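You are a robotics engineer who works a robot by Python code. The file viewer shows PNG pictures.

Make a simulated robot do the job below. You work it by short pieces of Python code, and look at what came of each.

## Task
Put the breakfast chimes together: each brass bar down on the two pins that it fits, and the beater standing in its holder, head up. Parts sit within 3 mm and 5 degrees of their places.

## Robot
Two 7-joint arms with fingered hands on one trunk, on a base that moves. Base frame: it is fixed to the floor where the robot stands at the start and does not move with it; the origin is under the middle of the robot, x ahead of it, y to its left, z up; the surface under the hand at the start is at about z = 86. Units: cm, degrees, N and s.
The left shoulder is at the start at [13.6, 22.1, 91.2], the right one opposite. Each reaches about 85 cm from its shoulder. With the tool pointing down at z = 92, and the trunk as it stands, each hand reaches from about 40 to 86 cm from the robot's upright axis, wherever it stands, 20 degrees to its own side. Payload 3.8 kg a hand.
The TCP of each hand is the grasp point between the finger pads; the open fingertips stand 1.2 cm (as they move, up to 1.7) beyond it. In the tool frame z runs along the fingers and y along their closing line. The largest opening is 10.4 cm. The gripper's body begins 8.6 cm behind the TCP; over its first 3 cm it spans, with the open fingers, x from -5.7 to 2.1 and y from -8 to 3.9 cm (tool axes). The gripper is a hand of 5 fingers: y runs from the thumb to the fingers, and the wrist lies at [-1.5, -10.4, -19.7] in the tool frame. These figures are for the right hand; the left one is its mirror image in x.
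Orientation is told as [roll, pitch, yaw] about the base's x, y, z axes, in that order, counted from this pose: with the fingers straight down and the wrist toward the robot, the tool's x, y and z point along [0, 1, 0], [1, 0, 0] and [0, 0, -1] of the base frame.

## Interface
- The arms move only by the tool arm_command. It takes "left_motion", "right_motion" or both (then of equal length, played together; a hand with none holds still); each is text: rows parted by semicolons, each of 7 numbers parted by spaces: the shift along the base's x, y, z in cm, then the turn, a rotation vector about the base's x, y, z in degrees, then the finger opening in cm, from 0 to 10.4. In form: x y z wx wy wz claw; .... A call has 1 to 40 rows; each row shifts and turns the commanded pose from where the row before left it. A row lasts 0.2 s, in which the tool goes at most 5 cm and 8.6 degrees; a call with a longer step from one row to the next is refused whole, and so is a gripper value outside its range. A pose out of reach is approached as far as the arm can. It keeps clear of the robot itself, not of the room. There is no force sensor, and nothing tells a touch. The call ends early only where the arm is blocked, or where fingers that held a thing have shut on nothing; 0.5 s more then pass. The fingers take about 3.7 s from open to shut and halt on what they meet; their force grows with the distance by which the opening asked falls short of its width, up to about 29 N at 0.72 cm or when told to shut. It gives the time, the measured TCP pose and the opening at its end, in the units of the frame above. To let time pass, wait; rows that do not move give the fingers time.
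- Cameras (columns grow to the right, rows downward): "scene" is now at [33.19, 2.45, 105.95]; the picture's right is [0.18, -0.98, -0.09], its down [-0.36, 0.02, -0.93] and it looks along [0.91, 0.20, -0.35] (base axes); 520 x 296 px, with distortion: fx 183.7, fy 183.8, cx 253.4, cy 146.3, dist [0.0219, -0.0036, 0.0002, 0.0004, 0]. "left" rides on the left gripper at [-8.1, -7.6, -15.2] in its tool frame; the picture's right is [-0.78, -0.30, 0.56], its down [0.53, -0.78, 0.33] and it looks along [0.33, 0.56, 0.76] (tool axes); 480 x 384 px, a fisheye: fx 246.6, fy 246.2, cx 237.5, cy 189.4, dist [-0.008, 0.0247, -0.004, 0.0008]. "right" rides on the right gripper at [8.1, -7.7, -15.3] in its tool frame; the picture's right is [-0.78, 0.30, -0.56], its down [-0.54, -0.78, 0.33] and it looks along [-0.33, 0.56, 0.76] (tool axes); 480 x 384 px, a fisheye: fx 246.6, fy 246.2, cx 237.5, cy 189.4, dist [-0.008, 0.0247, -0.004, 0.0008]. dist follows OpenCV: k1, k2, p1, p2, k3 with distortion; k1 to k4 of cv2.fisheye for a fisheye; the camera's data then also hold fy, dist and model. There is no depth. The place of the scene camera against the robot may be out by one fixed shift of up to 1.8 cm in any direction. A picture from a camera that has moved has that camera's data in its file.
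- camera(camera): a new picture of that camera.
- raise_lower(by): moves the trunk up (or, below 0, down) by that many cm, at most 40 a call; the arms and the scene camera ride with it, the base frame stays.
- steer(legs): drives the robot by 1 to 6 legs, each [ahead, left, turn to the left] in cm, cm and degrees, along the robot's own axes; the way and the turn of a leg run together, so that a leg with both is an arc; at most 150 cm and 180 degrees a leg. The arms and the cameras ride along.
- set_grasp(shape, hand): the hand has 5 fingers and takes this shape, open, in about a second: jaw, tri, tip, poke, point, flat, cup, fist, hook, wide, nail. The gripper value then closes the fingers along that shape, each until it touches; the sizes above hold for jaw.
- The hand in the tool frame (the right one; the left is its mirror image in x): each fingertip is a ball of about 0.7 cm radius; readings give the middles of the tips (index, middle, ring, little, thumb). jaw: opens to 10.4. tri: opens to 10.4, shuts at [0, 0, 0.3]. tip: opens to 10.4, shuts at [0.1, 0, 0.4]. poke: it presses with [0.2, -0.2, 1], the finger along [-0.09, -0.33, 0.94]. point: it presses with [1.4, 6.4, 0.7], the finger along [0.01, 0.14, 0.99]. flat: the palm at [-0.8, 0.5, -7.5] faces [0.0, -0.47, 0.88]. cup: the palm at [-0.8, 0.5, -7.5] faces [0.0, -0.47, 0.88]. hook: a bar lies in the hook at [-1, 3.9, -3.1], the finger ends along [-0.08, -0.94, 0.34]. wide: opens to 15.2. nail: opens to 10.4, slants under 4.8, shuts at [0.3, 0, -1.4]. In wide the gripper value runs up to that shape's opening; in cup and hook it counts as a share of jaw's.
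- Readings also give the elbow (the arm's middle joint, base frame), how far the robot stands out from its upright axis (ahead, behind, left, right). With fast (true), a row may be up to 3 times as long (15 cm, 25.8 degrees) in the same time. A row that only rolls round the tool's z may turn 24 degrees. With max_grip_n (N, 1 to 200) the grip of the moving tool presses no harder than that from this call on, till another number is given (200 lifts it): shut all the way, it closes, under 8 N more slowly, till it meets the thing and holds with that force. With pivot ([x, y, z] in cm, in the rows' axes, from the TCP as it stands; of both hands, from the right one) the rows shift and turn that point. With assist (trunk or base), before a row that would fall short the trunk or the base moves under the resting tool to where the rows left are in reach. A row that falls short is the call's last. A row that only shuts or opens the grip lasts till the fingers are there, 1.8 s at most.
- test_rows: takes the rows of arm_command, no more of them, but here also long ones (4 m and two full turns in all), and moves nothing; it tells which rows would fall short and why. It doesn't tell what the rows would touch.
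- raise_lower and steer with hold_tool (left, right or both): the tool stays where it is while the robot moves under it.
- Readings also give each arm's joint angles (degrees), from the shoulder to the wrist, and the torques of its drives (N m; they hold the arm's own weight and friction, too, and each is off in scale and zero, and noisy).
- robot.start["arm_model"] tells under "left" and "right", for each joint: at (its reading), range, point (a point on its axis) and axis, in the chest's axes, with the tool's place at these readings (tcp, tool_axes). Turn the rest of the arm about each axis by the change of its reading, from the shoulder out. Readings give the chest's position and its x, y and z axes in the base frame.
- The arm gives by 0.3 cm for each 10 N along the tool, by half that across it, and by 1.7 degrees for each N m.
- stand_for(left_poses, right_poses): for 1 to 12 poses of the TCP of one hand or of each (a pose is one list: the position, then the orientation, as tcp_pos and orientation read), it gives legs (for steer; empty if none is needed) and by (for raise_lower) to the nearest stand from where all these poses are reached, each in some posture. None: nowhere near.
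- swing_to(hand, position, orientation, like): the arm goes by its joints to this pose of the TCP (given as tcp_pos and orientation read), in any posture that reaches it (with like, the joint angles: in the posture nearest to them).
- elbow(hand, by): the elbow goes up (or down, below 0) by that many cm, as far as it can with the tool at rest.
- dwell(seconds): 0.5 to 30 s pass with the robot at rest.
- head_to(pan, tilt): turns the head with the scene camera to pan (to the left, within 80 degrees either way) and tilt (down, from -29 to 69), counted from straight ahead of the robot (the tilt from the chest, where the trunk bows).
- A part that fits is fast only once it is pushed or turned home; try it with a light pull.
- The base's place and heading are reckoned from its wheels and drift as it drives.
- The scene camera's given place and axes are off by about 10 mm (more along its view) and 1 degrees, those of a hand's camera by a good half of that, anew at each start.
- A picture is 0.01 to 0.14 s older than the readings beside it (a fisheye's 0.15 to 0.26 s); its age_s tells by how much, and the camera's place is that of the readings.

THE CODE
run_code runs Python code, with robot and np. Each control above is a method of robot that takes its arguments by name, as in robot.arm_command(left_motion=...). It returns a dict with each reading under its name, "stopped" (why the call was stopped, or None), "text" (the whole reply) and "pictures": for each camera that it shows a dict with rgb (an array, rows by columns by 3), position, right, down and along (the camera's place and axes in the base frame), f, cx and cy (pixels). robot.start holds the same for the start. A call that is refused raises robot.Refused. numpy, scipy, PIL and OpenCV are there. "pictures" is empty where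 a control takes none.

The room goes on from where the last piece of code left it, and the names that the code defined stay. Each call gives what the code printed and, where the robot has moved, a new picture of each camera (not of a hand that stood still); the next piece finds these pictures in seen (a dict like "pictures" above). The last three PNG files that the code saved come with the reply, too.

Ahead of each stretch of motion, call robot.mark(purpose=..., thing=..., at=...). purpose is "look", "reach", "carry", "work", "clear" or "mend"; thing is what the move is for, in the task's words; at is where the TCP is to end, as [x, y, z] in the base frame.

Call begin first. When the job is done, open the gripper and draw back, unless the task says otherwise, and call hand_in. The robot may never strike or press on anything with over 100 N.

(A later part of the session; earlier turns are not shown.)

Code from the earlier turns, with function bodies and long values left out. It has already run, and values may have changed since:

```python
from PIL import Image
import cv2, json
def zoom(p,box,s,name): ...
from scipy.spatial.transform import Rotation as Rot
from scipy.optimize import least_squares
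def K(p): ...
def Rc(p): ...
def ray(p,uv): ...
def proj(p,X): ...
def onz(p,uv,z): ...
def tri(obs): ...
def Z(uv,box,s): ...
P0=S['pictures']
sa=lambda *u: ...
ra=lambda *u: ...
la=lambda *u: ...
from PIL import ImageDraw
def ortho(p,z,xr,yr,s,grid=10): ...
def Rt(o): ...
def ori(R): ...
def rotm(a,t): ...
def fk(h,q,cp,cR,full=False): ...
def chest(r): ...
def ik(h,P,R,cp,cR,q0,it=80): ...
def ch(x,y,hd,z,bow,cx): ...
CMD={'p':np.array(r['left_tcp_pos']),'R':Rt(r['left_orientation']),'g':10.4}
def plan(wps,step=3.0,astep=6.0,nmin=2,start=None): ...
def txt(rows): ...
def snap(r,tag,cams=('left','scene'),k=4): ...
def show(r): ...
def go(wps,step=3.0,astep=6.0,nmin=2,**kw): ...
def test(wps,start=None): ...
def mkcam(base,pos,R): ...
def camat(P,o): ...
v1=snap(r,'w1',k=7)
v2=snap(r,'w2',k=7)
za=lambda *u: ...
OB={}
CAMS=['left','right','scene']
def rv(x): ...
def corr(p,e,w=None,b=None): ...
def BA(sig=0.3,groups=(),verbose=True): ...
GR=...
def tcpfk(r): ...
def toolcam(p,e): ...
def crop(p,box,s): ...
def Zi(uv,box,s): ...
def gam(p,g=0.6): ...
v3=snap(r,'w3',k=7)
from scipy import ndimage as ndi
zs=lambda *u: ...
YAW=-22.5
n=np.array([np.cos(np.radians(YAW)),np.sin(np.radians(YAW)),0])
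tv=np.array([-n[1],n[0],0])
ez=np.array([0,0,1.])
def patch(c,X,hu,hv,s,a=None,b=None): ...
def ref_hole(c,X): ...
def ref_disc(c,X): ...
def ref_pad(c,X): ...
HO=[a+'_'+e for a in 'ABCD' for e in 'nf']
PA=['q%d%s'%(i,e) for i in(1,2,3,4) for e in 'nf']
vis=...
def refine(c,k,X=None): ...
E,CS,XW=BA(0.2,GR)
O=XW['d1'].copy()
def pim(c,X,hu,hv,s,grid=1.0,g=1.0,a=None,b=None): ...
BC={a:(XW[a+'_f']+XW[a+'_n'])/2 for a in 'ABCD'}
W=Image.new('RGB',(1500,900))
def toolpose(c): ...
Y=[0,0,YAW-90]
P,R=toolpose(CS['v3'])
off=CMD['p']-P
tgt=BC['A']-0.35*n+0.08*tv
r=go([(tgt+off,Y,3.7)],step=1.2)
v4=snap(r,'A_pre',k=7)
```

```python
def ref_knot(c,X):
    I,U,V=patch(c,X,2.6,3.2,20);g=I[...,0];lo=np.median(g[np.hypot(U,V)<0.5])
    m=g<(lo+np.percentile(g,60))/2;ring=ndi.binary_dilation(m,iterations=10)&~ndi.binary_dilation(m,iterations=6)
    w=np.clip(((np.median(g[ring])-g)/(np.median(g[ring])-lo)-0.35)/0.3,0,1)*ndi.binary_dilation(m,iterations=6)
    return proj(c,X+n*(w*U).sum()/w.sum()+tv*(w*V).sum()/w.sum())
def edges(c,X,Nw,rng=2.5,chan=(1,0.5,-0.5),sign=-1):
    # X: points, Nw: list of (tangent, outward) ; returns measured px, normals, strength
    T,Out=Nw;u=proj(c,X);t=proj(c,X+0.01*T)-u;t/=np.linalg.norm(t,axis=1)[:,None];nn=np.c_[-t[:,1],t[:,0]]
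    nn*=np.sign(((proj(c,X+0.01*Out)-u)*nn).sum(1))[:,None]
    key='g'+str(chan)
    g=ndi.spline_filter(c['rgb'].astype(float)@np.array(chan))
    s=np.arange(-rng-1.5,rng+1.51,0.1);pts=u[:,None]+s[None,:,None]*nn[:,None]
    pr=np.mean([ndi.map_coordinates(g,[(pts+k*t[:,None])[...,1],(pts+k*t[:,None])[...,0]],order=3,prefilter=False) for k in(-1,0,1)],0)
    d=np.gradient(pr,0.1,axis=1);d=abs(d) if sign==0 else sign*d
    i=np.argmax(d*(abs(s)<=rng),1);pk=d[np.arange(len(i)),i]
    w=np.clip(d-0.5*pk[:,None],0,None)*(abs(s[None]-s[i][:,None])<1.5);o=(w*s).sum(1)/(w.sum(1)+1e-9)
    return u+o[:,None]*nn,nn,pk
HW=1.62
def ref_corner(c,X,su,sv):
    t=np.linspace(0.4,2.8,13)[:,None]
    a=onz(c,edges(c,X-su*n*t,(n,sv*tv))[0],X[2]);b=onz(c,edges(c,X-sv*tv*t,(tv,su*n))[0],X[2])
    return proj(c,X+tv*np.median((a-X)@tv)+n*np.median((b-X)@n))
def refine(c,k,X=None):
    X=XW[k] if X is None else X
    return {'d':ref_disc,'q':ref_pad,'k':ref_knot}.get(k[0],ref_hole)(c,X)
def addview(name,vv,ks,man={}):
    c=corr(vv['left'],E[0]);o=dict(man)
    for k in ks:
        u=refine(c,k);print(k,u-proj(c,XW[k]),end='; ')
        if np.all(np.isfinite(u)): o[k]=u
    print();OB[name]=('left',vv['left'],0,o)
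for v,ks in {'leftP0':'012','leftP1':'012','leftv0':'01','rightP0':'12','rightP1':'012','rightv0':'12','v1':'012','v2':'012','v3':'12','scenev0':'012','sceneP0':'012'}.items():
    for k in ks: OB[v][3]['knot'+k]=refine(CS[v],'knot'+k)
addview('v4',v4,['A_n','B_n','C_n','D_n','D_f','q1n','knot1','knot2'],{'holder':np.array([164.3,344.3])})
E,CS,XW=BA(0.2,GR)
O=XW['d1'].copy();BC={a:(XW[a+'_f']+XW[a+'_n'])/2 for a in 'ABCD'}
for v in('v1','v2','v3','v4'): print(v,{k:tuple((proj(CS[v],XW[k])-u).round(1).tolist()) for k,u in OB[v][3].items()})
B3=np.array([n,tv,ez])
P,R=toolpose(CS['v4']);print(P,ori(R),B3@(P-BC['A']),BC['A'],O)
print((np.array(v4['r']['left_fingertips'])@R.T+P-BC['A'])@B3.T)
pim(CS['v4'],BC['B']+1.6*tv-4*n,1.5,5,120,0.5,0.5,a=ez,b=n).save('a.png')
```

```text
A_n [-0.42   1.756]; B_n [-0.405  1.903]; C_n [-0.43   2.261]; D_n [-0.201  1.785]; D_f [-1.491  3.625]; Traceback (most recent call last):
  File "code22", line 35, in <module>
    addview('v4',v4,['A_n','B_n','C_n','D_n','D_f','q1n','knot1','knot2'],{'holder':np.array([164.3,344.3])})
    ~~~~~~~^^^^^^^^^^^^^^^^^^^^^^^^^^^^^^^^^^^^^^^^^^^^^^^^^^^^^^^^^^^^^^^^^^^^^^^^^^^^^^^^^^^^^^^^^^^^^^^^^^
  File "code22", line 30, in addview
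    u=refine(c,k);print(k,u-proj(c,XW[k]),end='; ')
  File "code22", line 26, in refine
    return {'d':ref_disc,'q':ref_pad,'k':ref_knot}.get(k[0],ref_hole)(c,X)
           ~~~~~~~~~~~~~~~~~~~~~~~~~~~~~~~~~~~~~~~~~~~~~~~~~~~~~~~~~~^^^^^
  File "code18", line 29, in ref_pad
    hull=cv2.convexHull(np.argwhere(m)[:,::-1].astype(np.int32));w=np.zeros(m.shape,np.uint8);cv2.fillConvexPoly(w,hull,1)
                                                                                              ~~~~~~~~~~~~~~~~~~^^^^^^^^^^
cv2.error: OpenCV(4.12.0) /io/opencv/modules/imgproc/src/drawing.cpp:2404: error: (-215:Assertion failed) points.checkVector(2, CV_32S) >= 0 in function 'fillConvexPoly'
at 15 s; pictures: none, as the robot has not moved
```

```python
def patch(c,X,hu,hv,s,a=None,b=None):
    a=n if a is None else a;b=tv if b is None else b
    U,V=np.meshgrid(np.linspace(hu,-hu,int(round(2*hu*s))+1),np.linspace(hv,-hv,int(round(2*hv*s))+1),indexing='ij')
    uv=proj(c,X+U.reshape(-1,1)*a+V.reshape(-1,1)*b).reshape(*U.shape,2).astype(np.float32)
    return cv2.remap(c['rgb'].astype(np.float32)+0.5,uv[...,0],uv[...,1],cv2.INTER_CUBIC,borderMode=cv2.BORDER_REPLICATE),U,V
def BA(sig=0.2,groups=(),verbose=True,freef=1e-4,wp=0.09,wr=0.08):
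    names=sorted({k for o in OB.values() for k in o[3]});names=[k for k in names if sum(k in o[3] for o in OB.values())>=2]
    vn=list(OB)
    X=np.array([XW[k] if k in XW else tri([(CS.get(v,o[1]),o[3][k]) for v,o in OB.items() if k in o[3]])[0] for k in names])
    idx={v:[names.index(k) for k in OB[v][3] if k in names] for v in vn};uv={v:np.array([OB[v][3][k] for k in OB[v][3] if k in names]) for v in vn}
    wt=np.array([0.3 if k in('head','holder') else 0.4 if k[0]=='p' else 0.6 if k[0] in 'qk' else 1 for k in names])
    def unp(x): return x[:18].reshape(3,6),x[18:21],x[21:24],x[24:24+6*len(vn)].reshape(-1,6),x[24+6*len(vn):].reshape(-1,3)
    def cams(x):
        E,b,F,Wv,X=unp(x);o={}
        for i,v in enumerate(vn):
            j=CAMS.index(OB[v][0]);c=corr(OB[v][1],E[j],Wv[i],b if OB[v][2] else None);c['f']*=1+F[j];c['fy']*=1+F[j];o[v]=c
        return o
    def res(x):
        E,b,F,Wv,X=unp(x);cs=cams(x);o=[]
        for v in vn:
            if idx[v]: o.append(((proj(cs[v],X[idx[v]])-uv[v])*wt[idx[v],None]).ravel()/sig)
        o=[np.concatenate(o)];o[0]=o[0]/(1+(o[0]/2)**2)**0.25
        o+=[(E/np.array([[.5,.5,.9]+[.6]*3]*2+[[1,1,2]+[1]*3])).ravel(),b,F/freef,(Wv/([wp]*3+[wr]*3)).ravel()]
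        for g in groups:
            z=X[[names.index(k) for k in g if k in names],2];o.append((z-z.mean())/0.01)
        return np.concatenate(o)
    s=least_squares(res,np.r_[globals()['E'].ravel(),np.zeros(6+6*len(vn)),X.ravel()],method='lm',max_nfev=4000)
    E,b,F,Wv,X=unp(s.x);cs=cams(s.x);sd=np.sqrt(np.diag(np.linalg.inv(s.jac.T@s.jac)))
    if verbose:
        print('cost',s.cost,'E',E,'\nsd',sd[:6],'b',b,'F',F,sd[21:24])
        for i,v in enumerate(vn):
            if idx[v]: print(v,len(idx[v]),'rms %.2f'%np.sqrt(np.mean((proj(cs[v],X[idx[v]])-uv[v])**2)),Wv[i])
        print('sdX',sd[-3:])
    return E,cs,dict(zip(names,X))
addview('v4',v4,['A_n','B_n','C_n','D_n','q1n','knot1','knot2'],{'holder':np.array([164.3,344.3]),'D_f':Z((78,320),(160,60),4)})
OB['v3'][3]['d1']=refine(CS['v3'],'d1')
_=BA(0.2,GR,freef=0.01)
E,CS,XW=BA(0.2,GR)
O=XW['d1'].copy();BC={a:(XW[a+'_f']+XW[a+'_n'])/2 for a in 'ABCD'}
for v in('v2','v3','v4'): print(v,{k:tuple((proj(CS[v],XW[k])-u).round(1).tolist()) for k,u in OB[v][3].items()})
B3=np.array([n,tv,ez])
P,R=toolpose(CS['v4']);print(P,ori(R),B3@(P-BC['A']),BC['A'],O)
print((np.array(v4['r']['left_fingertips'])@R.T+P-BC['A'])@B3.T)
pim(CS['v4'],BC['C']+1.62*tv-6*n,1.5,5,120,0.5,0.5,a=ez,b=n).save('a.png')
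```

```text
A_n [-0.42   1.756]; B_n [-0.405  1.903]; C_n [-0.43   2.261]; D_n [-0.201  1.785]; q1n [-2.337  6.799]; knot1 [-1.388  1.788]; knot2 [-0.759  1.477]; 
cost 130.54512722437102 E [[-0.201  0.58  -1.329  0.361  0.661  0.198]
 [ 0.315 -0.222  0.898  1.025  0.385 -0.306]
 [ 0.39  -0.634 -2.88  -0.879  0.722 -0.467]] 
sd [0.21  0.144 0.301 0.16  0.118 0.198] b [0.387 0.448 0.162] F [-0.    -0.004 -0.001] [0.002 0.004 0.005]
sceneP0 21 rms 0.21 [-0.04  -0.023 -0.053 -0.024  0.015  0.004]
rightP0 31 rms 0.19 [ 0.115  0.071 -0.023  0.016  0.011 -0.043]
leftP0 33 rms 0.13 [ 0.077 -0.014 -0.124  0.078  0.009 -0.039]
v1 33 rms 0.63 [-0.091  0.057 -0.005 -0.031  0.081  0.146]
v2 28 rms 0.19 [ 0.012 -0.014 -0.023 -0.008  0.02  -0.071]
scenev0 33 rms 0.20 [ 0.058  0.006  0.044  0.012 -0.016 -0.011]
rightP1 23 rms 0.23 [-0.079 -0.036  0.148  0.03  -0.039  0.065]
rightv0 12 rms 0.16 [-0.037 -0.031 -0.123 -0.041  0.029 -0.01 ]
leftP1 23 rms 0.11 [-0.071  0.006  0.099 -0.003 -0.004  0.004]
leftv0 22 rms 0.12 [ 0.042  0.007 -0.047  0.025 -0.039  0.025]
v3 12 rms 0.13 [ 0.094 -0.033  0.036  0.021 -0.016 -0.075]
v4 9 rms 1.27 [-0.082  0.003  0.072 -0.011  0.03   0.001]
sdX [0.118 0.131 0.38 ]
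cost 130.957511976039 E [[-0.176  0.597 -1.308  0.37   0.665  0.206]
 [ 0.372 -0.165  0.767  1.069  0.256 -0.293]
 [ 0.382 -0.589 -2.906 -0.863  0.722 -0.47 ]] 
sd [0.206 0.142 0.285 0.158 0.114 0.198] b [0.401 0.424 0.182] F [ 0. -0. -0.] [0. 0. 0.]
sceneP0 21 rms 0.21 [-0.042 -0.021 -0.054 -0.025  0.015  0.003]
rightP0 31 rms 0.18 [ 0.123  0.073 -0.032  0.016  0.007 -0.03 ]
leftP0 33 rms 0.12 [ 0.079 -0.012 -0.124  0.08   0.007 -0.044]
v1 33 rms 0.63 [-0.089  0.057 -0.005 -0.031  0.084  0.146]
v2 28 rms 0.19 [ 0.016 -0.015 -0.022 -0.009  0.022 -0.068]
scenev0 33 rms 0.20 [ 0.059  0.003  0.044  0.012 -0.016 -0.01 ]
rightP1 23 rms 0.23 [-0.085 -0.041  0.157  0.031 -0.039  0.066]
rightv0 12 rms 0.15 [-0.039 -0.028 -0.122 -0.038  0.033 -0.022]
leftP1 23 rms 0.11 [-0.071  0.005  0.097  0.001 -0.003 -0.002]
leftv0 22 rms 0.12 [ 0.04   0.006 -0.05   0.025 -0.034  0.025]
v3 12 rms 0.13 [ 0.094 -0.03   0.037  0.02  -0.014 -0.071]
v4 9 rms 1.27 [-0.083  0.004  0.074 -0.014  0.03   0.004]
sdX [0.118 0.13  0.372]
v2 {'A_n': (0.0, -0.1), 'A_f': (-0.0, 0.1), 'B_n': (0.0, 0.0), 'B_f': (-0.2, 0.1), 'C_n': (0.0, -0.1), 'C_f': (0.1, 0.1), 'D_n': (0.1, -0.2), 'D_f': (-0.1, 0.0), 'p1n': (-0.1, 0.1), 'p1f': (0.1, 0.4), 'p2n': (0.0, 0.2), 'p3n': (-0.0, 0.5), 'p3f': (0.0, 0.3), 'p4n': (0.1, 0.4), 'p4f': (0.2, -0.1), 'knot1': (0.1, -0.0), 'head': (0.0, 0.5), 'd1': (0.0, -0.2), 'd3': (-0.3, -0.1), 'd4': (-0.3, -0.2), 'knot2': (0.1, 0.0), 'knot0': (0.0, 0.0), 'q1n': (0.0, 0.5), 'q1f': (0.2, 0.3), 'q2n': (0.2, 0.1), 'q3n': (0.1, -0.2), 'q4n': (0.1, -0.2), 'q4f': (0.1, -0.0)}
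v3 {'A_n': (0.1, -0.1), 'B_n': (-0.0, -0.1), 'B_f': (0.1, -0.1), 'C_n': (0.0, 0.1), 'D_n': (0.0, -0.0), 'p1n': (0.0, -0.1), 'holder': (0.3, 0.2), 'knot1': (-0.1, 0.1), 'knot2': (0.0, -0.0), 'head': (-0.1, -0.3), 'd1': (-0.1, 0.2), 'q1n': (-0.2, -0.1)}
v4 {'holder': (-0.4, -0.3), 'D_f': (-0.1, 0.3), 'A_n': (-0.2, 0.2), 'B_n': (0.0, 0.1), 'C_n': (0.1, -0.3), 'D_n': (0.0, -0.1), 'q1n': (0.1, -5.3), 'knot1': (0.3, -0.1), 'knot2': (0.2, -0.1)}
[78.495  9.061 90.21 ] [  -0.061   -0.184 -112.4  ] [-0.306  0.197  1.689] [78.703  8.762 88.522] [81.517 21.379 91.617]
[[-0.922 -2.465  1.258]
 [ 0.788 -2.462  1.386]
 [ 2.438 -2.438  1.644]
 [ 3.89  -2.682  2.893]
 [-0.341  2.826  1.45 ]]
at 15 s; pictures: a.png
```

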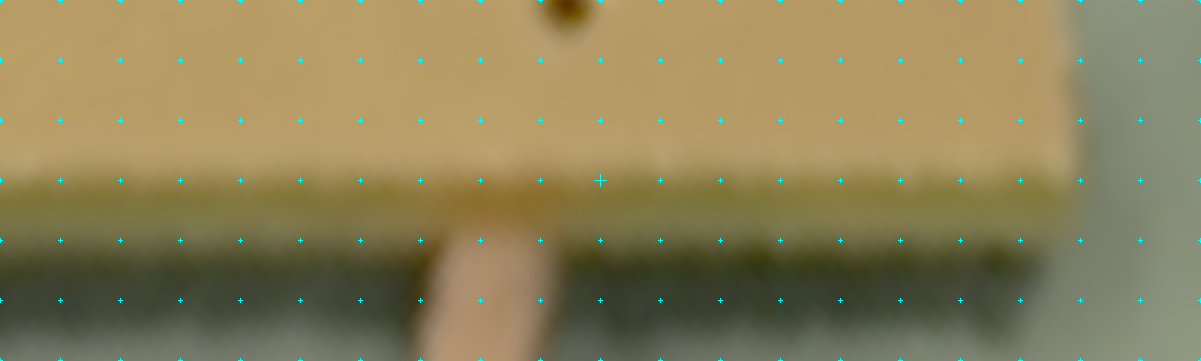

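```python
del OB['v4'][3]['q1n']
for k,u in list(OB['v1'][3].items()):
    if k in XW and np.linalg.norm(proj(CS['v1'],XW[k])-u)>1.5: print('drop',k);del OB['v1'][3][k]
r=go([(CMD['p']+np.array([0,0,-1.66])-0.03*tv-0.04*n,Y,3.7)],step=0.7);v5=snap(r,'A_down',k=7)
zoom(v5['left'],(160,100,400,320),5,'a.png');zoom(v5['scene'],(230,110,330,200),8,'b.png')
```

```text
drop knot2
t 15.6 stop None tcp [78.41, 9.22, 88.89] [0.1, -0.5, -112.4] cmd [78.523  9.267 88.52 ] [   0.     0.  -112.5] grip 3.89
 q [86.1, 27.2, -68.9, 66.0, 103.3, -76.1, -57.3] elbow [63.62, 44.37, 105.13] chest [23.13, 24.92, 111.53]
 tips [[-0.62, 2.66, 0.44], [1.04, 2.36, 0.31], [2.74, 2.64, 0.05], [4.19, 2.89, -1.2], [-0.03, -2.63, 0.23]]
 tq [13.97, 0.16, 4.18, 1.66, 0.14, 0.06, 0.02]
at 16 s; pictures: scene, left, a.png, b.png
```

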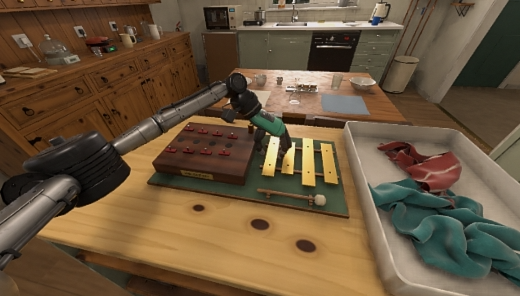

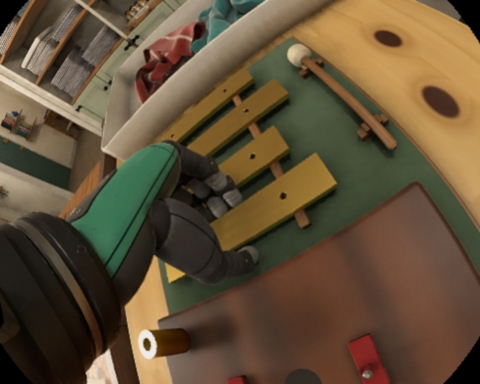

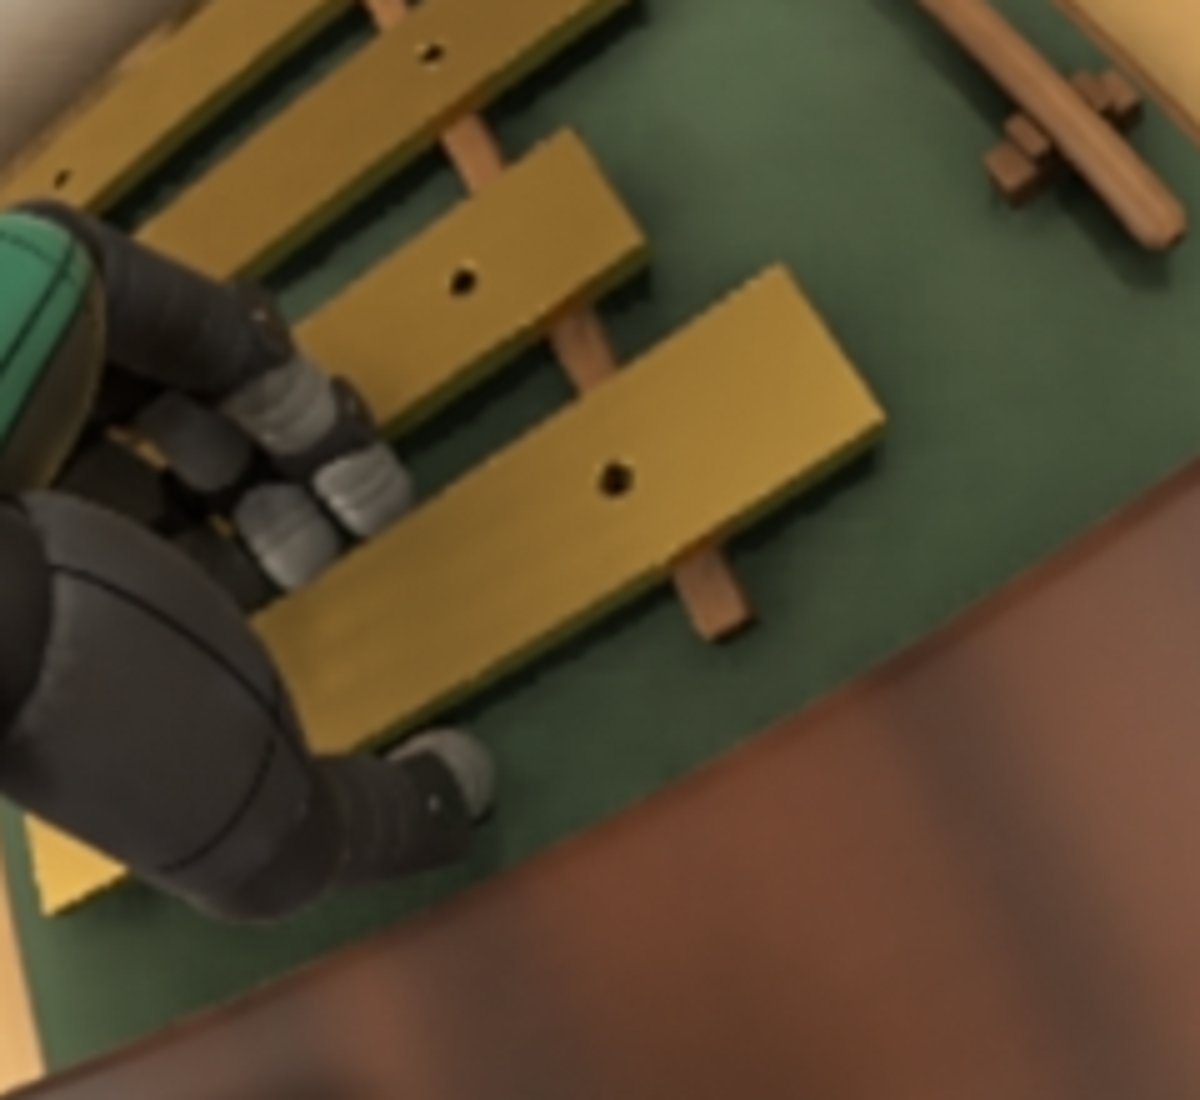

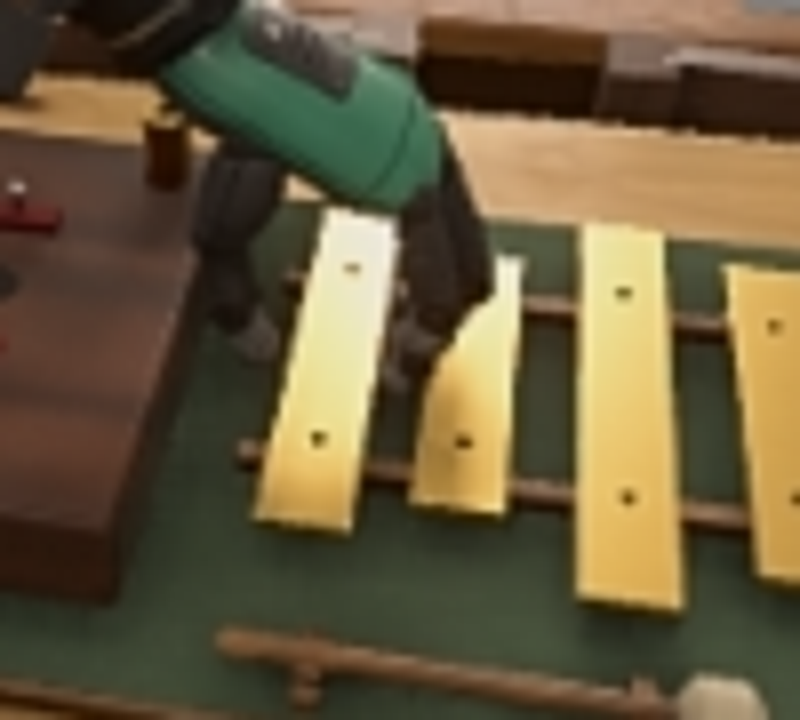

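```python
def localize(vv,ks,man={},wp=0.1,wr=0.1,verbose=True):
    c0=corr(vv['left'],E[0]);c=c0
    for it in range(2):
        o=dict(man)
        for k in ks:
            try:
                u=refine(c,k)
                if np.all(np.isfinite(u)): o[k]=u
            except Exception as e: pass
        X=np.array([XW[k] for k in o]);U=np.array(list(o.values()))
        f=lambda w:np.r_[(proj(corr(c0,np.zeros(6),w),X)-U).ravel()/0.2,w/([wp]*3+[wr]*3)]
        w=least_squares(f,np.zeros(6),loss='soft_l1',f_scale=2).x;c=corr(c0,np.zeros(6),w)
    if verbose: print('w',w,{k:tuple((proj(c,XW[k])-u).round(1).tolist()) for k,u in o.items()})
    vv['c']=c;vv['obs']=o;return c
c=localize(v5,['C_n','D_n','D_f','knot1','knot2'],{'holder':np.array([147.3,344.0])})
P,R=toolpose(c);print(P,ori(R),B3@(P-BC['A']))
print((np.array(v5['r']['left_fingertips'])@R.T+P-BC['A'])@B3.T)
for k in('A_n','B_n'): print(k,B3@(onz(c,refine(c,k),XW[k][2])-XW[k]))
cs=dict(CS['scenev0']);cs['rgb']=v5['scene']['rgb']
for k in('A_n','A_f','B_n','C_n'): print(k,B3@(onz(cs,refine(cs,k),XW[k][2])-XW[k]))
box=(245,125,305,175);im=crop(gam(cs,0.6),box,18);d=ImageDraw.Draw(im)
for t in np.array(v5['r']['left_fingertips'])@R.T+P:
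    u=Zi(proj(cs,t),box,18);rad=18*183.7*0.7/np.linalg.norm(t-cs['position']);d.ellipse([u[0]-rad,u[1]-rad,u[0]+rad,u[1]+rad],outline=(0,255,255))
im.save('a.png')
pim(cs,BC['A']-0.3*n,8,8,60,1,0.55,a=ez,b=tv).save('b.png')
print('box edge',B3@(onz(c,Z((800,715),(160,100),5),O[2])-BC['A']))
```

```text
w [-0.062  0.019  0.095  0.043  0.013  0.016] {'holder': (-0.1, 0.1), 'C_n': (0.0, -0.0), 'D_n': (-0.1, 0.2), 'D_f': (0.4, -0.4), 'knot1': (-0.1, -0.1), 'knot2': (0.0, 0.1)}
[78.45   9.184 88.892] [   0.173   -0.4   -112.364] [-0.396  0.293  0.37 ]
[[-1.008 -2.371 -0.053]
 [ 0.651 -2.066  0.08 ]
 [ 2.351 -2.34   0.347]
 [ 3.797 -2.578  1.603]
 [-0.431  2.922  0.122]]
A_n [ 0.011 -0.011  0.   ]
B_n [ 0.033 -0.008  0.   ]
A_n [-0.001 -0.038  0.   ]
A_f [ 0.072 -0.006  0.   ]
B_n [-0.198  0.179  0.   ]
C_n [-0.042  0.003  0.   ]
box edge [-6.315  5.516  3.095]
at 16 s; pictures: a.png, b.png
```

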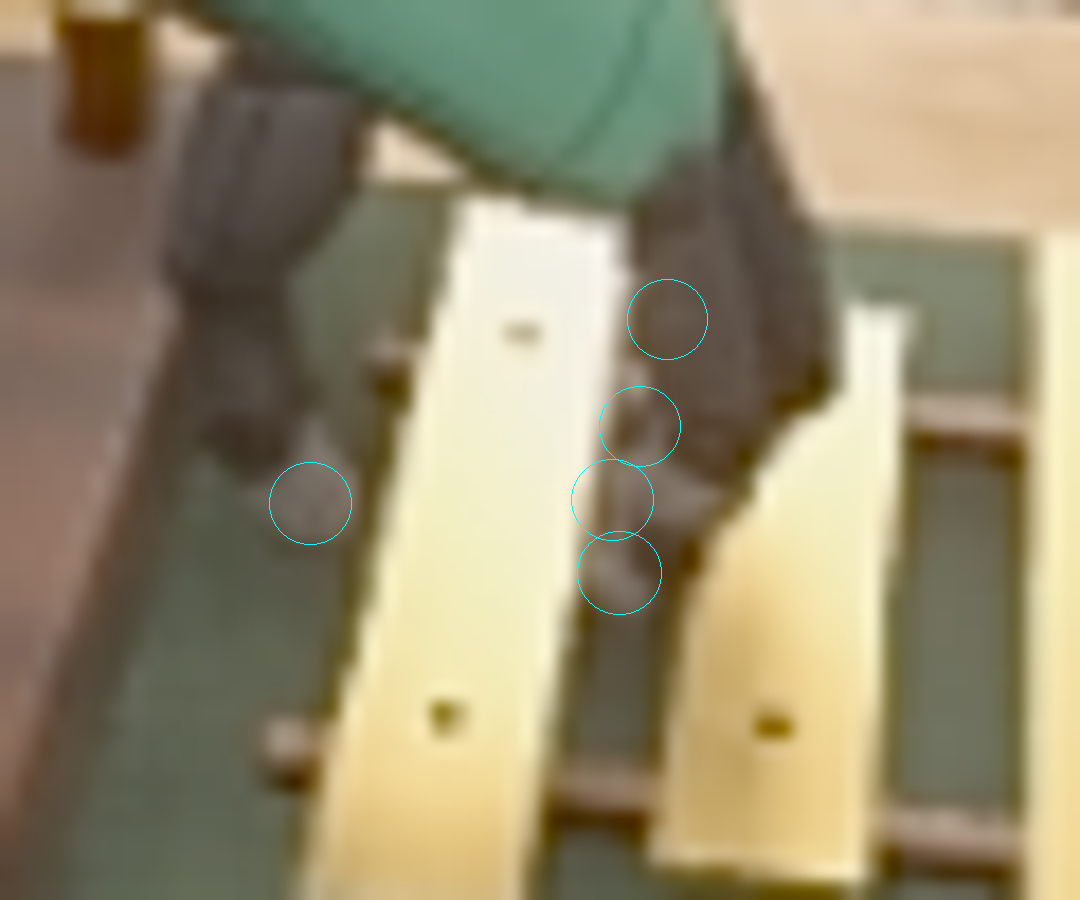

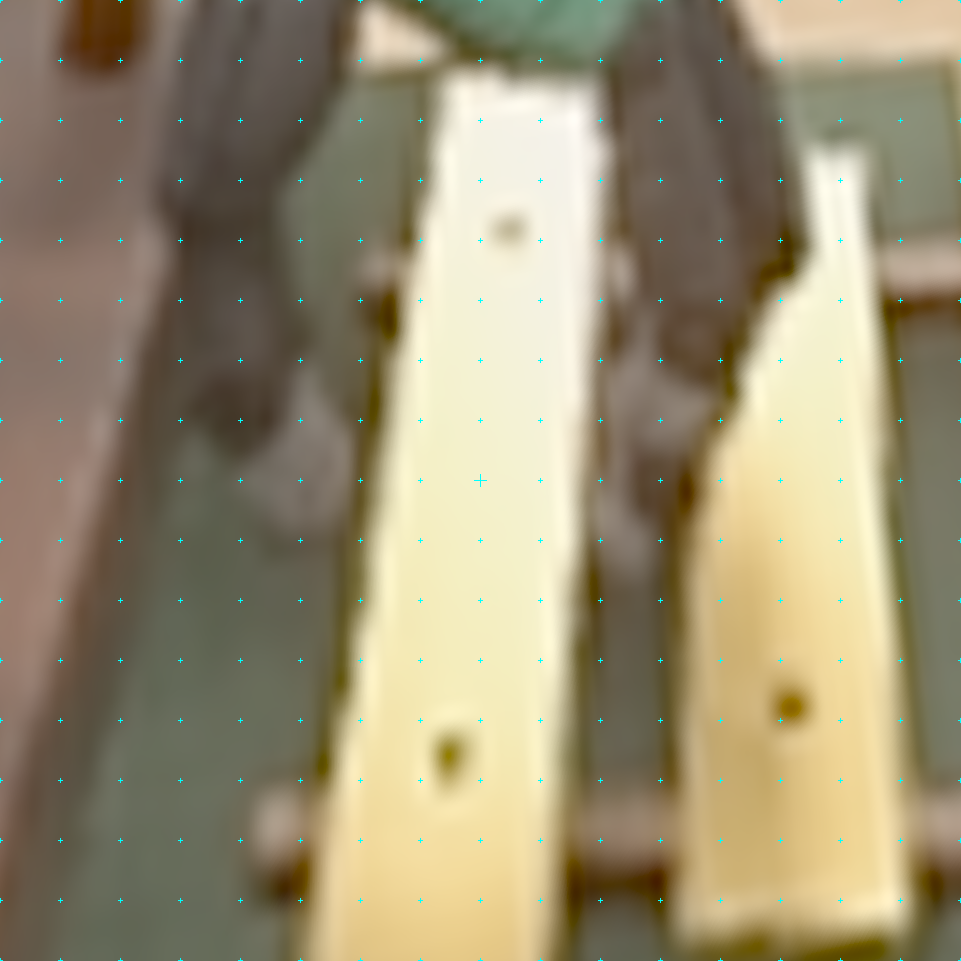

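```python
r=go([(CMD['p']+0.5*tv,Y,3.35)],step=0.2,nmin=4,max_grip_n=20);v6=snap(r,'A_down2',k=5)
def where(vv,ks,ref,man={}):
    c=localize(vv,ks,man);P,R=toolpose(c);print('tool',P,ori(R),B3@(P-ref),'cmd-P',B3@(CMD['p']-P));print((np.array(vv['r']['left_fingertips'])@R.T+P-ref)@B3.T);return c
c=where(v6,['C_n','D_n','knot1','knot2'],BC['A'])
zoom(v6['left'],(160,100,400,320),5,'a.png');pim(c,BC['A'],10,8,50).save('b.png')
```

```text
t 16.9 stop None tcp [78.57, 9.48, 88.66] [0.1, -0.6, -112.5] cmd [78.714  9.728 88.52 ] [   0.     0.  -112.5] grip 3.41
 q [85.8, 27.6, -68.6, 66.1, 103.4, -76.3, -57.8] elbow [63.72, 44.74, 105.18] chest [23.14, 24.87, 111.52]
 tips [[-0.62, 2.49, 0.42], [1.11, 2.52, 0.42], [2.67, 2.46, 0.08], [4.24, 2.53, -1.23], [0.02, -2.48, 0.25]]
 tq [15.1, 1.77, 4.55, 1.35, -0.06, -0.09, 0.04]
w [ 0.042 -0.124  0.203 -0.069 -0.006  0.029] {'C_n': (-0.0, -0.0), 'D_n': (-0.1, 0.1), 'knot1': (-0.1, -0.1), 'knot2': (0.1, 0.0)}
tool [78.646  9.52  88.723] [   0.157   -0.502 -112.436] [-0.343  0.679  0.202] cmd-P [-0.017  0.218 -0.203]
[[-0.959 -1.815 -0.198]
 [ 0.771 -1.843 -0.193]
 [ 2.33  -1.779  0.15 ]
 [ 3.897 -1.835  1.465]
 [-0.325  3.157 -0.07 ]]
at 17 s; pictures: scene, left, a.png, b.png
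```

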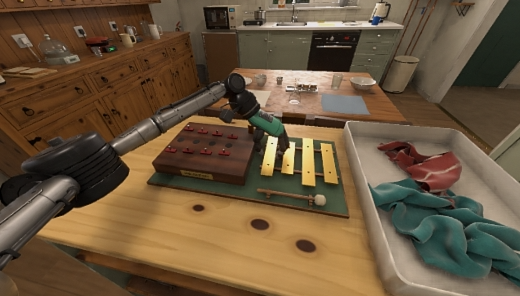

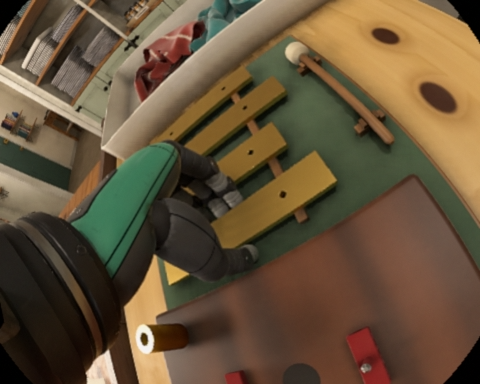

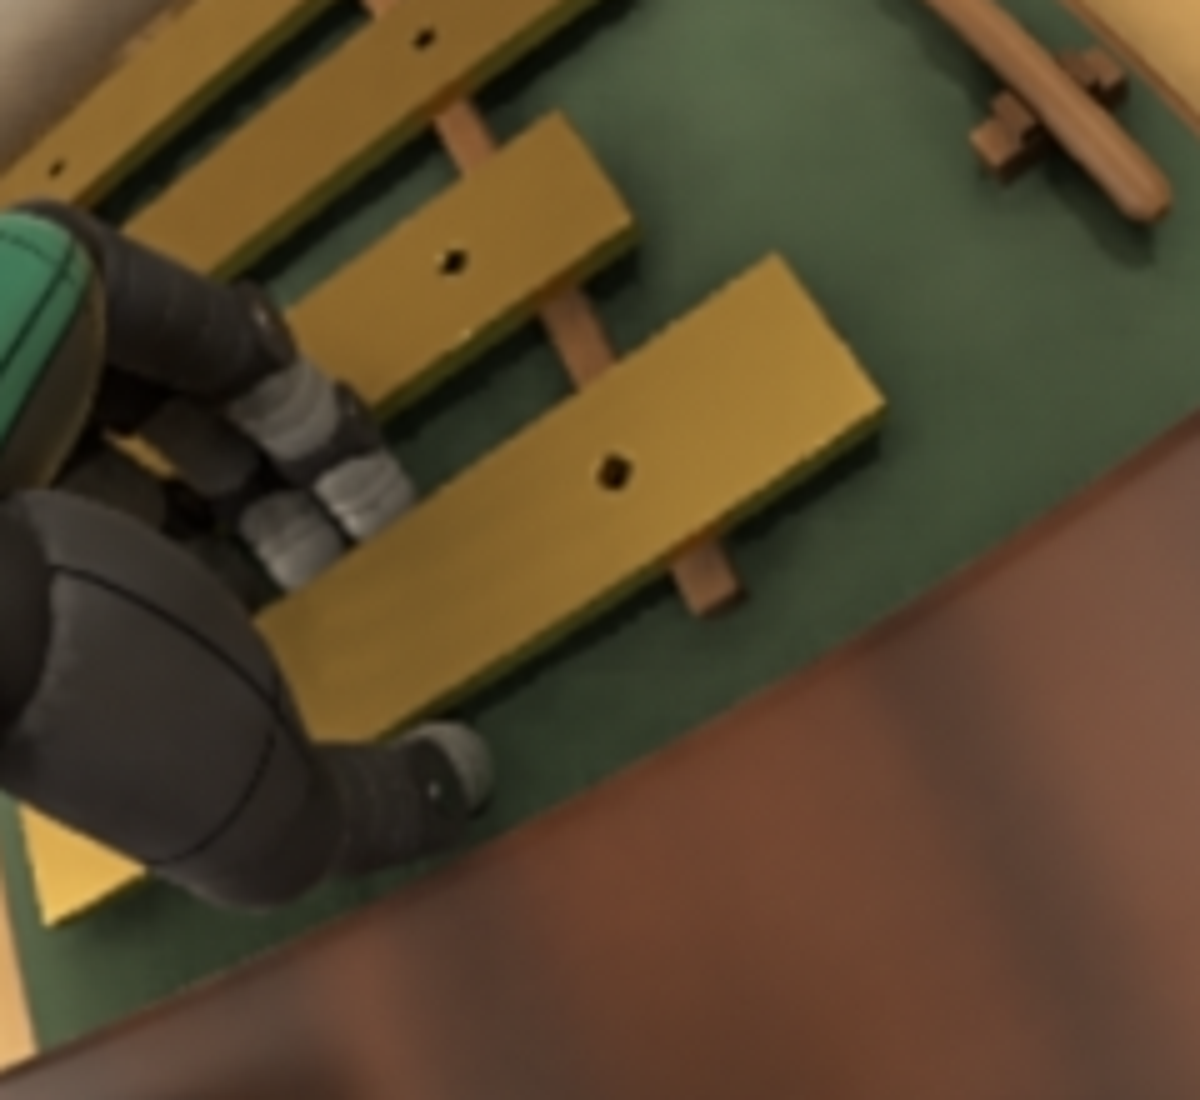

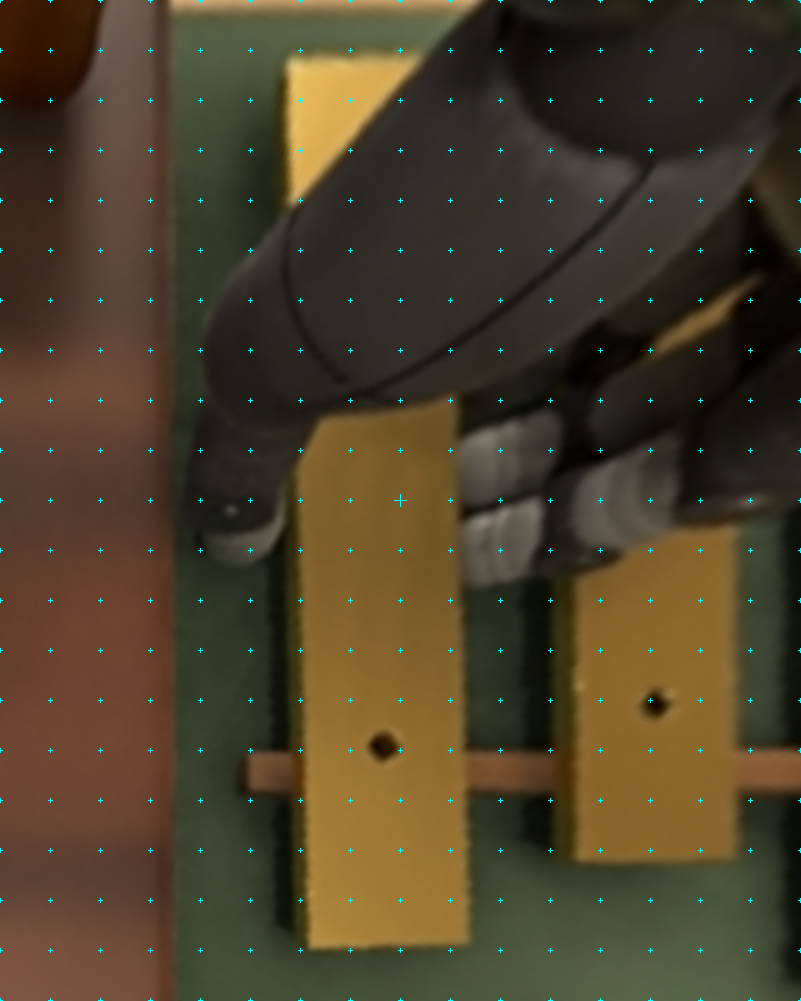

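```python
def grip(g,nrow=2,**kw):
    r=robot.arm_command(left_motion=txt([[0]*6+[g]]*nrow),**kw);CMD['g']=g;show(r);return r
r=grip(0,max_grip_n=20);v7=snap(r,'A_grip',k=7)
c=where(v7,['C_n','D_n','knot1','knot2'],BC['A'])
zoom(v7['left'],(160,100,400,320),5,'a.png');pim(c,BC['A'],10,8,50).save('b.png')
```

```text
t 18.5 stop None tcp [78.61, 9.72, 88.55] [-0.2, -0.2, -112.6] cmd [78.714  9.728 88.52 ] [   0.     0.  -112.5] grip 2.67
 q [85.9, 27.6, -68.8, 65.9, 103.3, -76.5, -57.9] elbow [63.72, 44.74, 105.18] chest [23.17, 24.88, 111.52]
 tips [[-0.5, 2.2, 0.41], [1.12, 2.28, 0.38], [2.69, 2.14, 0.06], [4.36, 1.82, -1.19], [-0.04, -2.02, 0.3]]
 tq [16.55, 0.21, 5.59, 1.86, 0.47, 0.14, 0.11]
w [-0.047 -0.071  0.051 -0.011  0.031 -0.031] {'C_n': (-0.2, 0.2), 'D_n': (0.3, -0.2), 'knot1': (0.0, -0.1), 'knot2': (-0.0, 0.0)}
tool [78.65   9.594 88.558] [   0.104   -0.245 -112.547] [-0.368  0.748  0.037] cmd-P [ 0.008  0.149 -0.038]
[[-0.869 -1.453 -0.365]
 [ 0.751 -1.534 -0.332]
 [ 2.321 -1.394 -0.009]
 [ 3.989 -1.07   1.242]
 [-0.405  2.767 -0.272]]
at 18 s; pictures: scene, left, a.png, b.png
```

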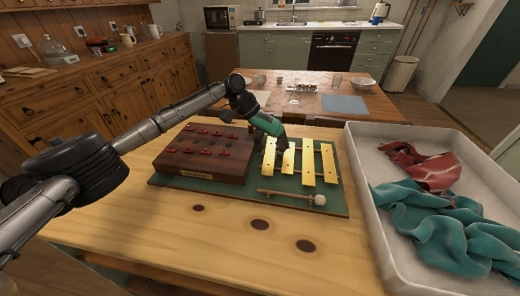

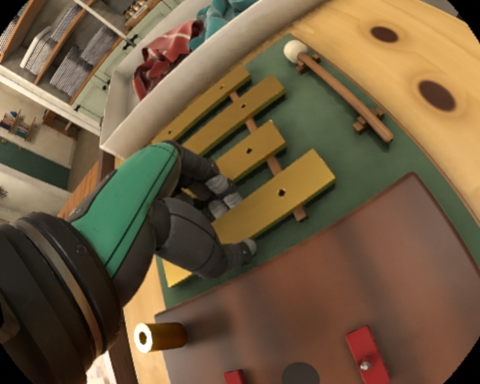

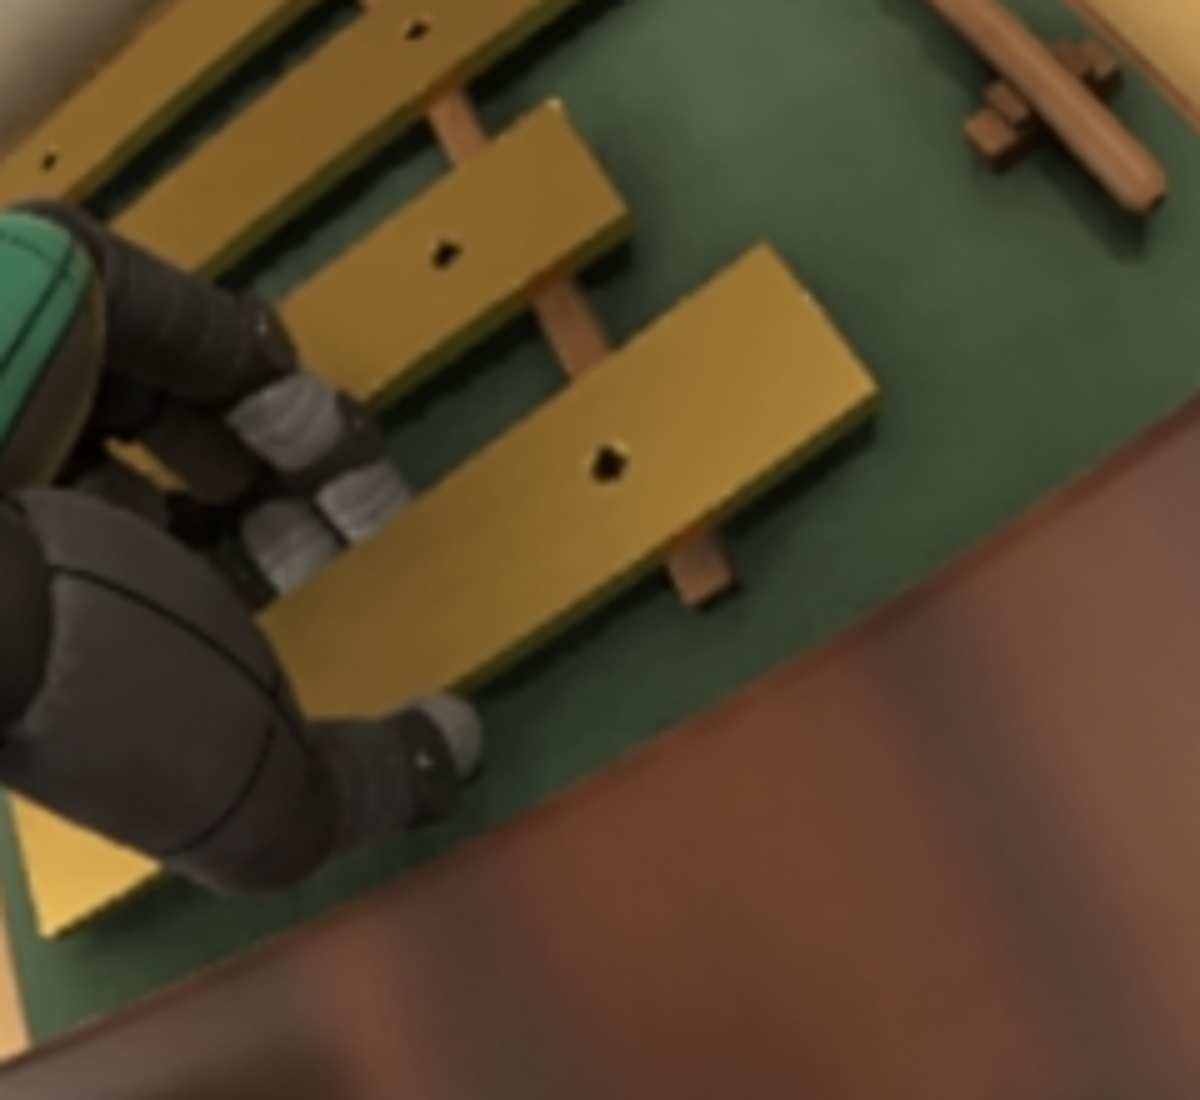

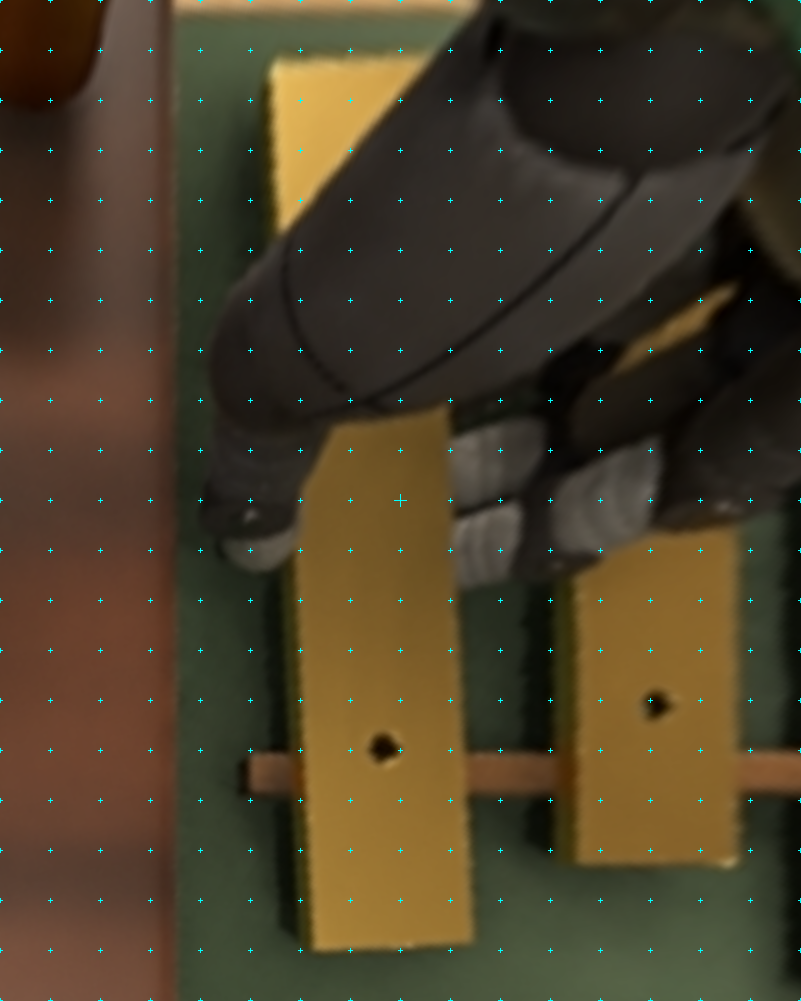

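```python
SP={a:np.linalg.norm(XW[a+'_f']-XW[a+'_n']) for a in 'ABCD'};LEN={a:SP[a]/0.552 for a in 'ABCD'};print(SP,LEN)
def brass(c,uv):
    px=np.stack([ndi.map_coordinates(c['rgb'][...,i].astype(float),[uv[:,1],uv[:,0]],order=1) for i in range(3)],1)
    return ((px[:,0]-px[:,2]>38)&(px[:,1]>0.66*px[:,0]))|(px[:,1]>200)
def barpts(L,Wd,segs):
    X=[];T=[];Ou=[];ex,ey=np.eye(3)[:2]
    for kind,a,b in segs:
        t=np.linspace(a,b,max(2,int(abs(b-a)/0.15)))
        for s in t:
            if kind=='L': X.append([s,Wd/2,0]);T.append(ex);Ou.append(ey)
            if kind=='R': X.append([s,-Wd/2,0]);T.append(ex);Ou.append(-ey)
            if kind=='N': X.append([-L/2,s,0]);T.append(ey);Ou.append(-ex)
            if kind=='F': X.append([L/2,s,0]);T.append(ey);Ou.append(ex)
    return np.array(X),np.array(T),np.array(Ou)
def fitbar(c,a,P,R,free=(1,1,1,1,1,1,0,0),dims=None,segs=None,name=None,rngs=(6,3,2),chan=(0,1,-1),sd=None):
    L,Wd=dims or (LEN[a],3.22)
    segs=segs or [('L',-L/2+.3,-1.8),('L',6.1,L/2-.3),('R',-L/2+.3,-2.2),('N',-1.3,1.3),('F',max(-0.7,1.3-(L/2-6.5)*0.8),1.3)]
    X,T,Ou=barpts(L,Wd,segs);x=np.zeros(8);sg=np.where(np.array(free)>0,np.array([2,2,2,10,10,10,1,1])*np.array(free),1e-5)
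    def pts(x): return P+x[:3]+(X+Ou*np.array([x[6]/2,x[7]/2,0]))@(R@rv(x[3:6])).T
    for rg in rngs:
        Rr=R@rv(x[3:6]);u,nn,pk=edges(c,pts(x),(T@Rr.T,Ou@Rr.T),rg,chan);ok=(pk>6)&brass(c,u-2.5*nn)
        f=lambda x:np.r_[((proj(c,pts(x))-u)*nn).sum(1)[ok]/0.3,x/sg]
        s=least_squares(f,x,loss='soft_l1');x=s.x
    e=((proj(c,pts(x))-u)*nn).sum(1)
    print('bar',a,'n',ok.sum(),len(ok),'rms %.2f'%np.sqrt(np.mean(e[ok]**2)),'dims %.3f %.3f'%(L+x[6],Wd+x[7]),'sd',np.sqrt(np.diag(np.linalg.inv(s.jac.T@s.jac)))[:6])
    P2,R2=P+x[:3],R@rv(x[3:6])
    if name:
        allu=proj(c,pts(x));box=tuple(int(t) for t in np.r_[allu.min(0)-20,allu.max(0)+20]);im=crop(c,box,6);d=ImageDraw.Draw(im)
        for q,o in zip(Zi(allu,box,6),ok): d.ellipse([q[0]-1,q[1]-1,q[0]+1,q[1]+1],fill=(0,255,255) if o else (255,0,255))
        for sgn in(-1,1):
            q=Zi(proj(c,P2+R2[:,0]*sgn*SP[a]/2),box,6);d.ellipse([q[0]-2,q[1]-2,q[0]+2,q[1]+2],fill=(0,255,0))
        im.save(name)
    return P2,R2,(L+x[6],Wd+x[7])
def rpy(R): return Rot.from_matrix(B3@R).as_euler('xyz',degrees=True)
c=v7['c']
for chan in((0,1,-1),(0.3,0.6,0.1)):
    Pb,Rb,dm=fitbar(c,'A',BC['A']+0.58*tv,B3.T@rv([0,0,2.7]),(1,1,0,0,0,1,1,1),chan=chan);print(B3@(Pb-BC['A']),rpy(Rb))
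    Pb,Rb,_=fitbar(c,'A',Pb,Rb,dims=dm,name='a.png',chan=chan);print(B3@(Pb-BC['A']),rpy(Rb))
print('hole resid',refine(c,'A_n',Pb-Rb[:,0]*SP['A']/2)-proj(c,Pb-Rb[:,0]*SP['A']/2))
DIM={'A':dm}
P,R=toolpose(c);GP,GR_=R.T@(Pb-P),R.T@Rb;print(GP)
robot.mark(purpose="carry",thing="brass bar (second longest) to its pins",at=[85.2,31.1,92.6])
r=go([(CMD['p']+[0,0,2],Y,0),(CMD['p']+[0,0,8.3]-0.5*n,Y,0)],step=1.6);v8=snap(r,'A_up',k=5)
c=localize(v8,['C_n','D_n','B_n','knot1','knot2','d1','q1n']);P,R=toolpose(c)
Pb,Rb,_=fitbar(c,'A',P+R@GP,R@GR_,dims=dm,name='b.png',chan=chan);print(R.T@(Pb-P),rpy(Rb))
```

```text
{'A': np.float64(9.833166374966368), 'B': np.float64(7.782436818376613), 'C': np.float64(11.031261014433422), 'D': np.float64(8.968169295924344)} {'A': np.float64(17.813707201026027), 'B': np.float64(14.098617424595313), 'C': np.float64(19.984168504408373), 'D': np.float64(16.246683507109317)}
bar A n 132 132 rms 0.53 dims 17.782 3.238 sd [0.007 0.005 0.    0.    0.    0.041]
[-0.062  0.59  -0.   ] [ 0.    -0.     2.807]
bar A n 132 132 rms 0.48 dims 17.782 3.238 sd [0.019 0.032 0.058 0.608 0.441 0.223]
[-0.062  0.59   0.001] [0.127 0.008 2.817]
bar A n 132 132 rms 0.10 dims 17.797 3.209 sd [0.007 0.004 0.    0.    0.    0.036]
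[-0.054  0.572 -0.   ] [ 0.    -0.     2.819]
bar A n 132 132 rms 0.10 dims 17.797 3.209 sd [0.019 0.032 0.059 0.616 0.445 0.223]
[-0.054  0.573  0.001] [0.023 0.005 2.818]
hole resid [-0.082  0.139]
[0.314 0.175 0.037]
t 20.3 stop stopped in row 7 (left hand): the held thing left the tool; the commanded pose is now the measured one tcp [78.27, 10.06, 96.95] [-0.1, -0.1, -112.4] cmd [78.252  9.92  96.82 ] [   0.     0.  -112.5] grip 1.39
 q [93.0, 27.8, -66.5, 67.1, 105.5, -83.0, -52.5] elbow [64.2, 44.28, 108.44] chest [23.04, 24.85, 111.64]
 tips [[-0.61, 1.13, 0.35], [1.1, 1.28, 0.22], [2.69, 1.51, -0.05], [4.23, 1.41, -1.24], [0.05, -0.17, -0.13]]
 tq [16.92, 0.0, 6.08, 1.64, 0.64, 0.38, 0.07]
time_s: 20.3
left_tcp_pos: [78.27, 10.06, 96.95]
left_orientation: [-0.1, -0.1, -112.4]
left_grip_width: 1.39
left_shape: jaw
left_fingertips: [[-0.61, 1.13, 0.35], [1.1, 1.28, 0.22], [2.69, 1.51, -0.05], [4.23, 1.41, -1.24], [0.05, -0.17, -0.13]]
left_joint angles: [93.0, 27.8, -66.5, 67.1, 105.5, -83.0, -52.5]
left_joint torques: [16.92, 0.0, 6.08, 1.64, 0.64, 0.38, 0.07]
left_elbow: [64.2, 44.28, 108.44]
right_tcp_pos: [66.25, -7.64, 129.81]
right_orientation: [0.1, -0.1, -21.7]
right_grip_width: 10.35
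right_shape: jaw
right_fingertips: [[0.65, 5.77, 0.33], [-1.07, 5.9, 0.46], [-2.78, 5.92, -0.04], [-4.37, 5.6, -1.85], [0.03, -5.95, 0.22]]
right_joint angles: [134.3, 28.7, -70.0, 69.9, -99.4, 106.1, -140.6]
right_joint torques: [12.76, -0.6, 5.31, -2.53, -0.69, -0.54, 0.15]
right_elbow: [34.75, -15.84, 126.95]
left joints allow a turn about the tool's z of: [40.0, -200.0]
trunk travel left (down, up): [-19.1, 26.5]
robot x, y, heading: [21.18, 25.7, -21.5]
stands out: [65.9, 38.8, 41.1, 41.4]
chest position: [23.04, 24.85, 111.64]
chest axes: [[0.9134, -0.3629, -0.1843], [0.3692, 0.9293, 0.0], [0.1712, -0.068, 0.9829]]
head pan, tilt: [12.0, 28.0]
stopped in row 7 (left hand): the held thing left the tool; the commanded pose is now the measured one
w [-0.064 -0.156  0.065 -0.041  0.012  0.008] {'C_n': (-0.1, 0.1), 'D_n': (0.0, -0.0), 'B_n': (0.2, -0.2), 'knot1': (-0.0, -0.0), 'knot2': (-0.0, 0.0), 'd1': (-0.1, 0.1), 'q1n': (0.1, -0.1)}
bar A n 49 132 rms 0.14 dims 17.797 3.209 sd [0.232 0.671 0.945 3.85  6.138 4.204]
[ 0.69   0.185 -0.308] [ 0.48  -1.888  1.55 ]
at 21 s; pictures: scene, left, a.png, b.png
```

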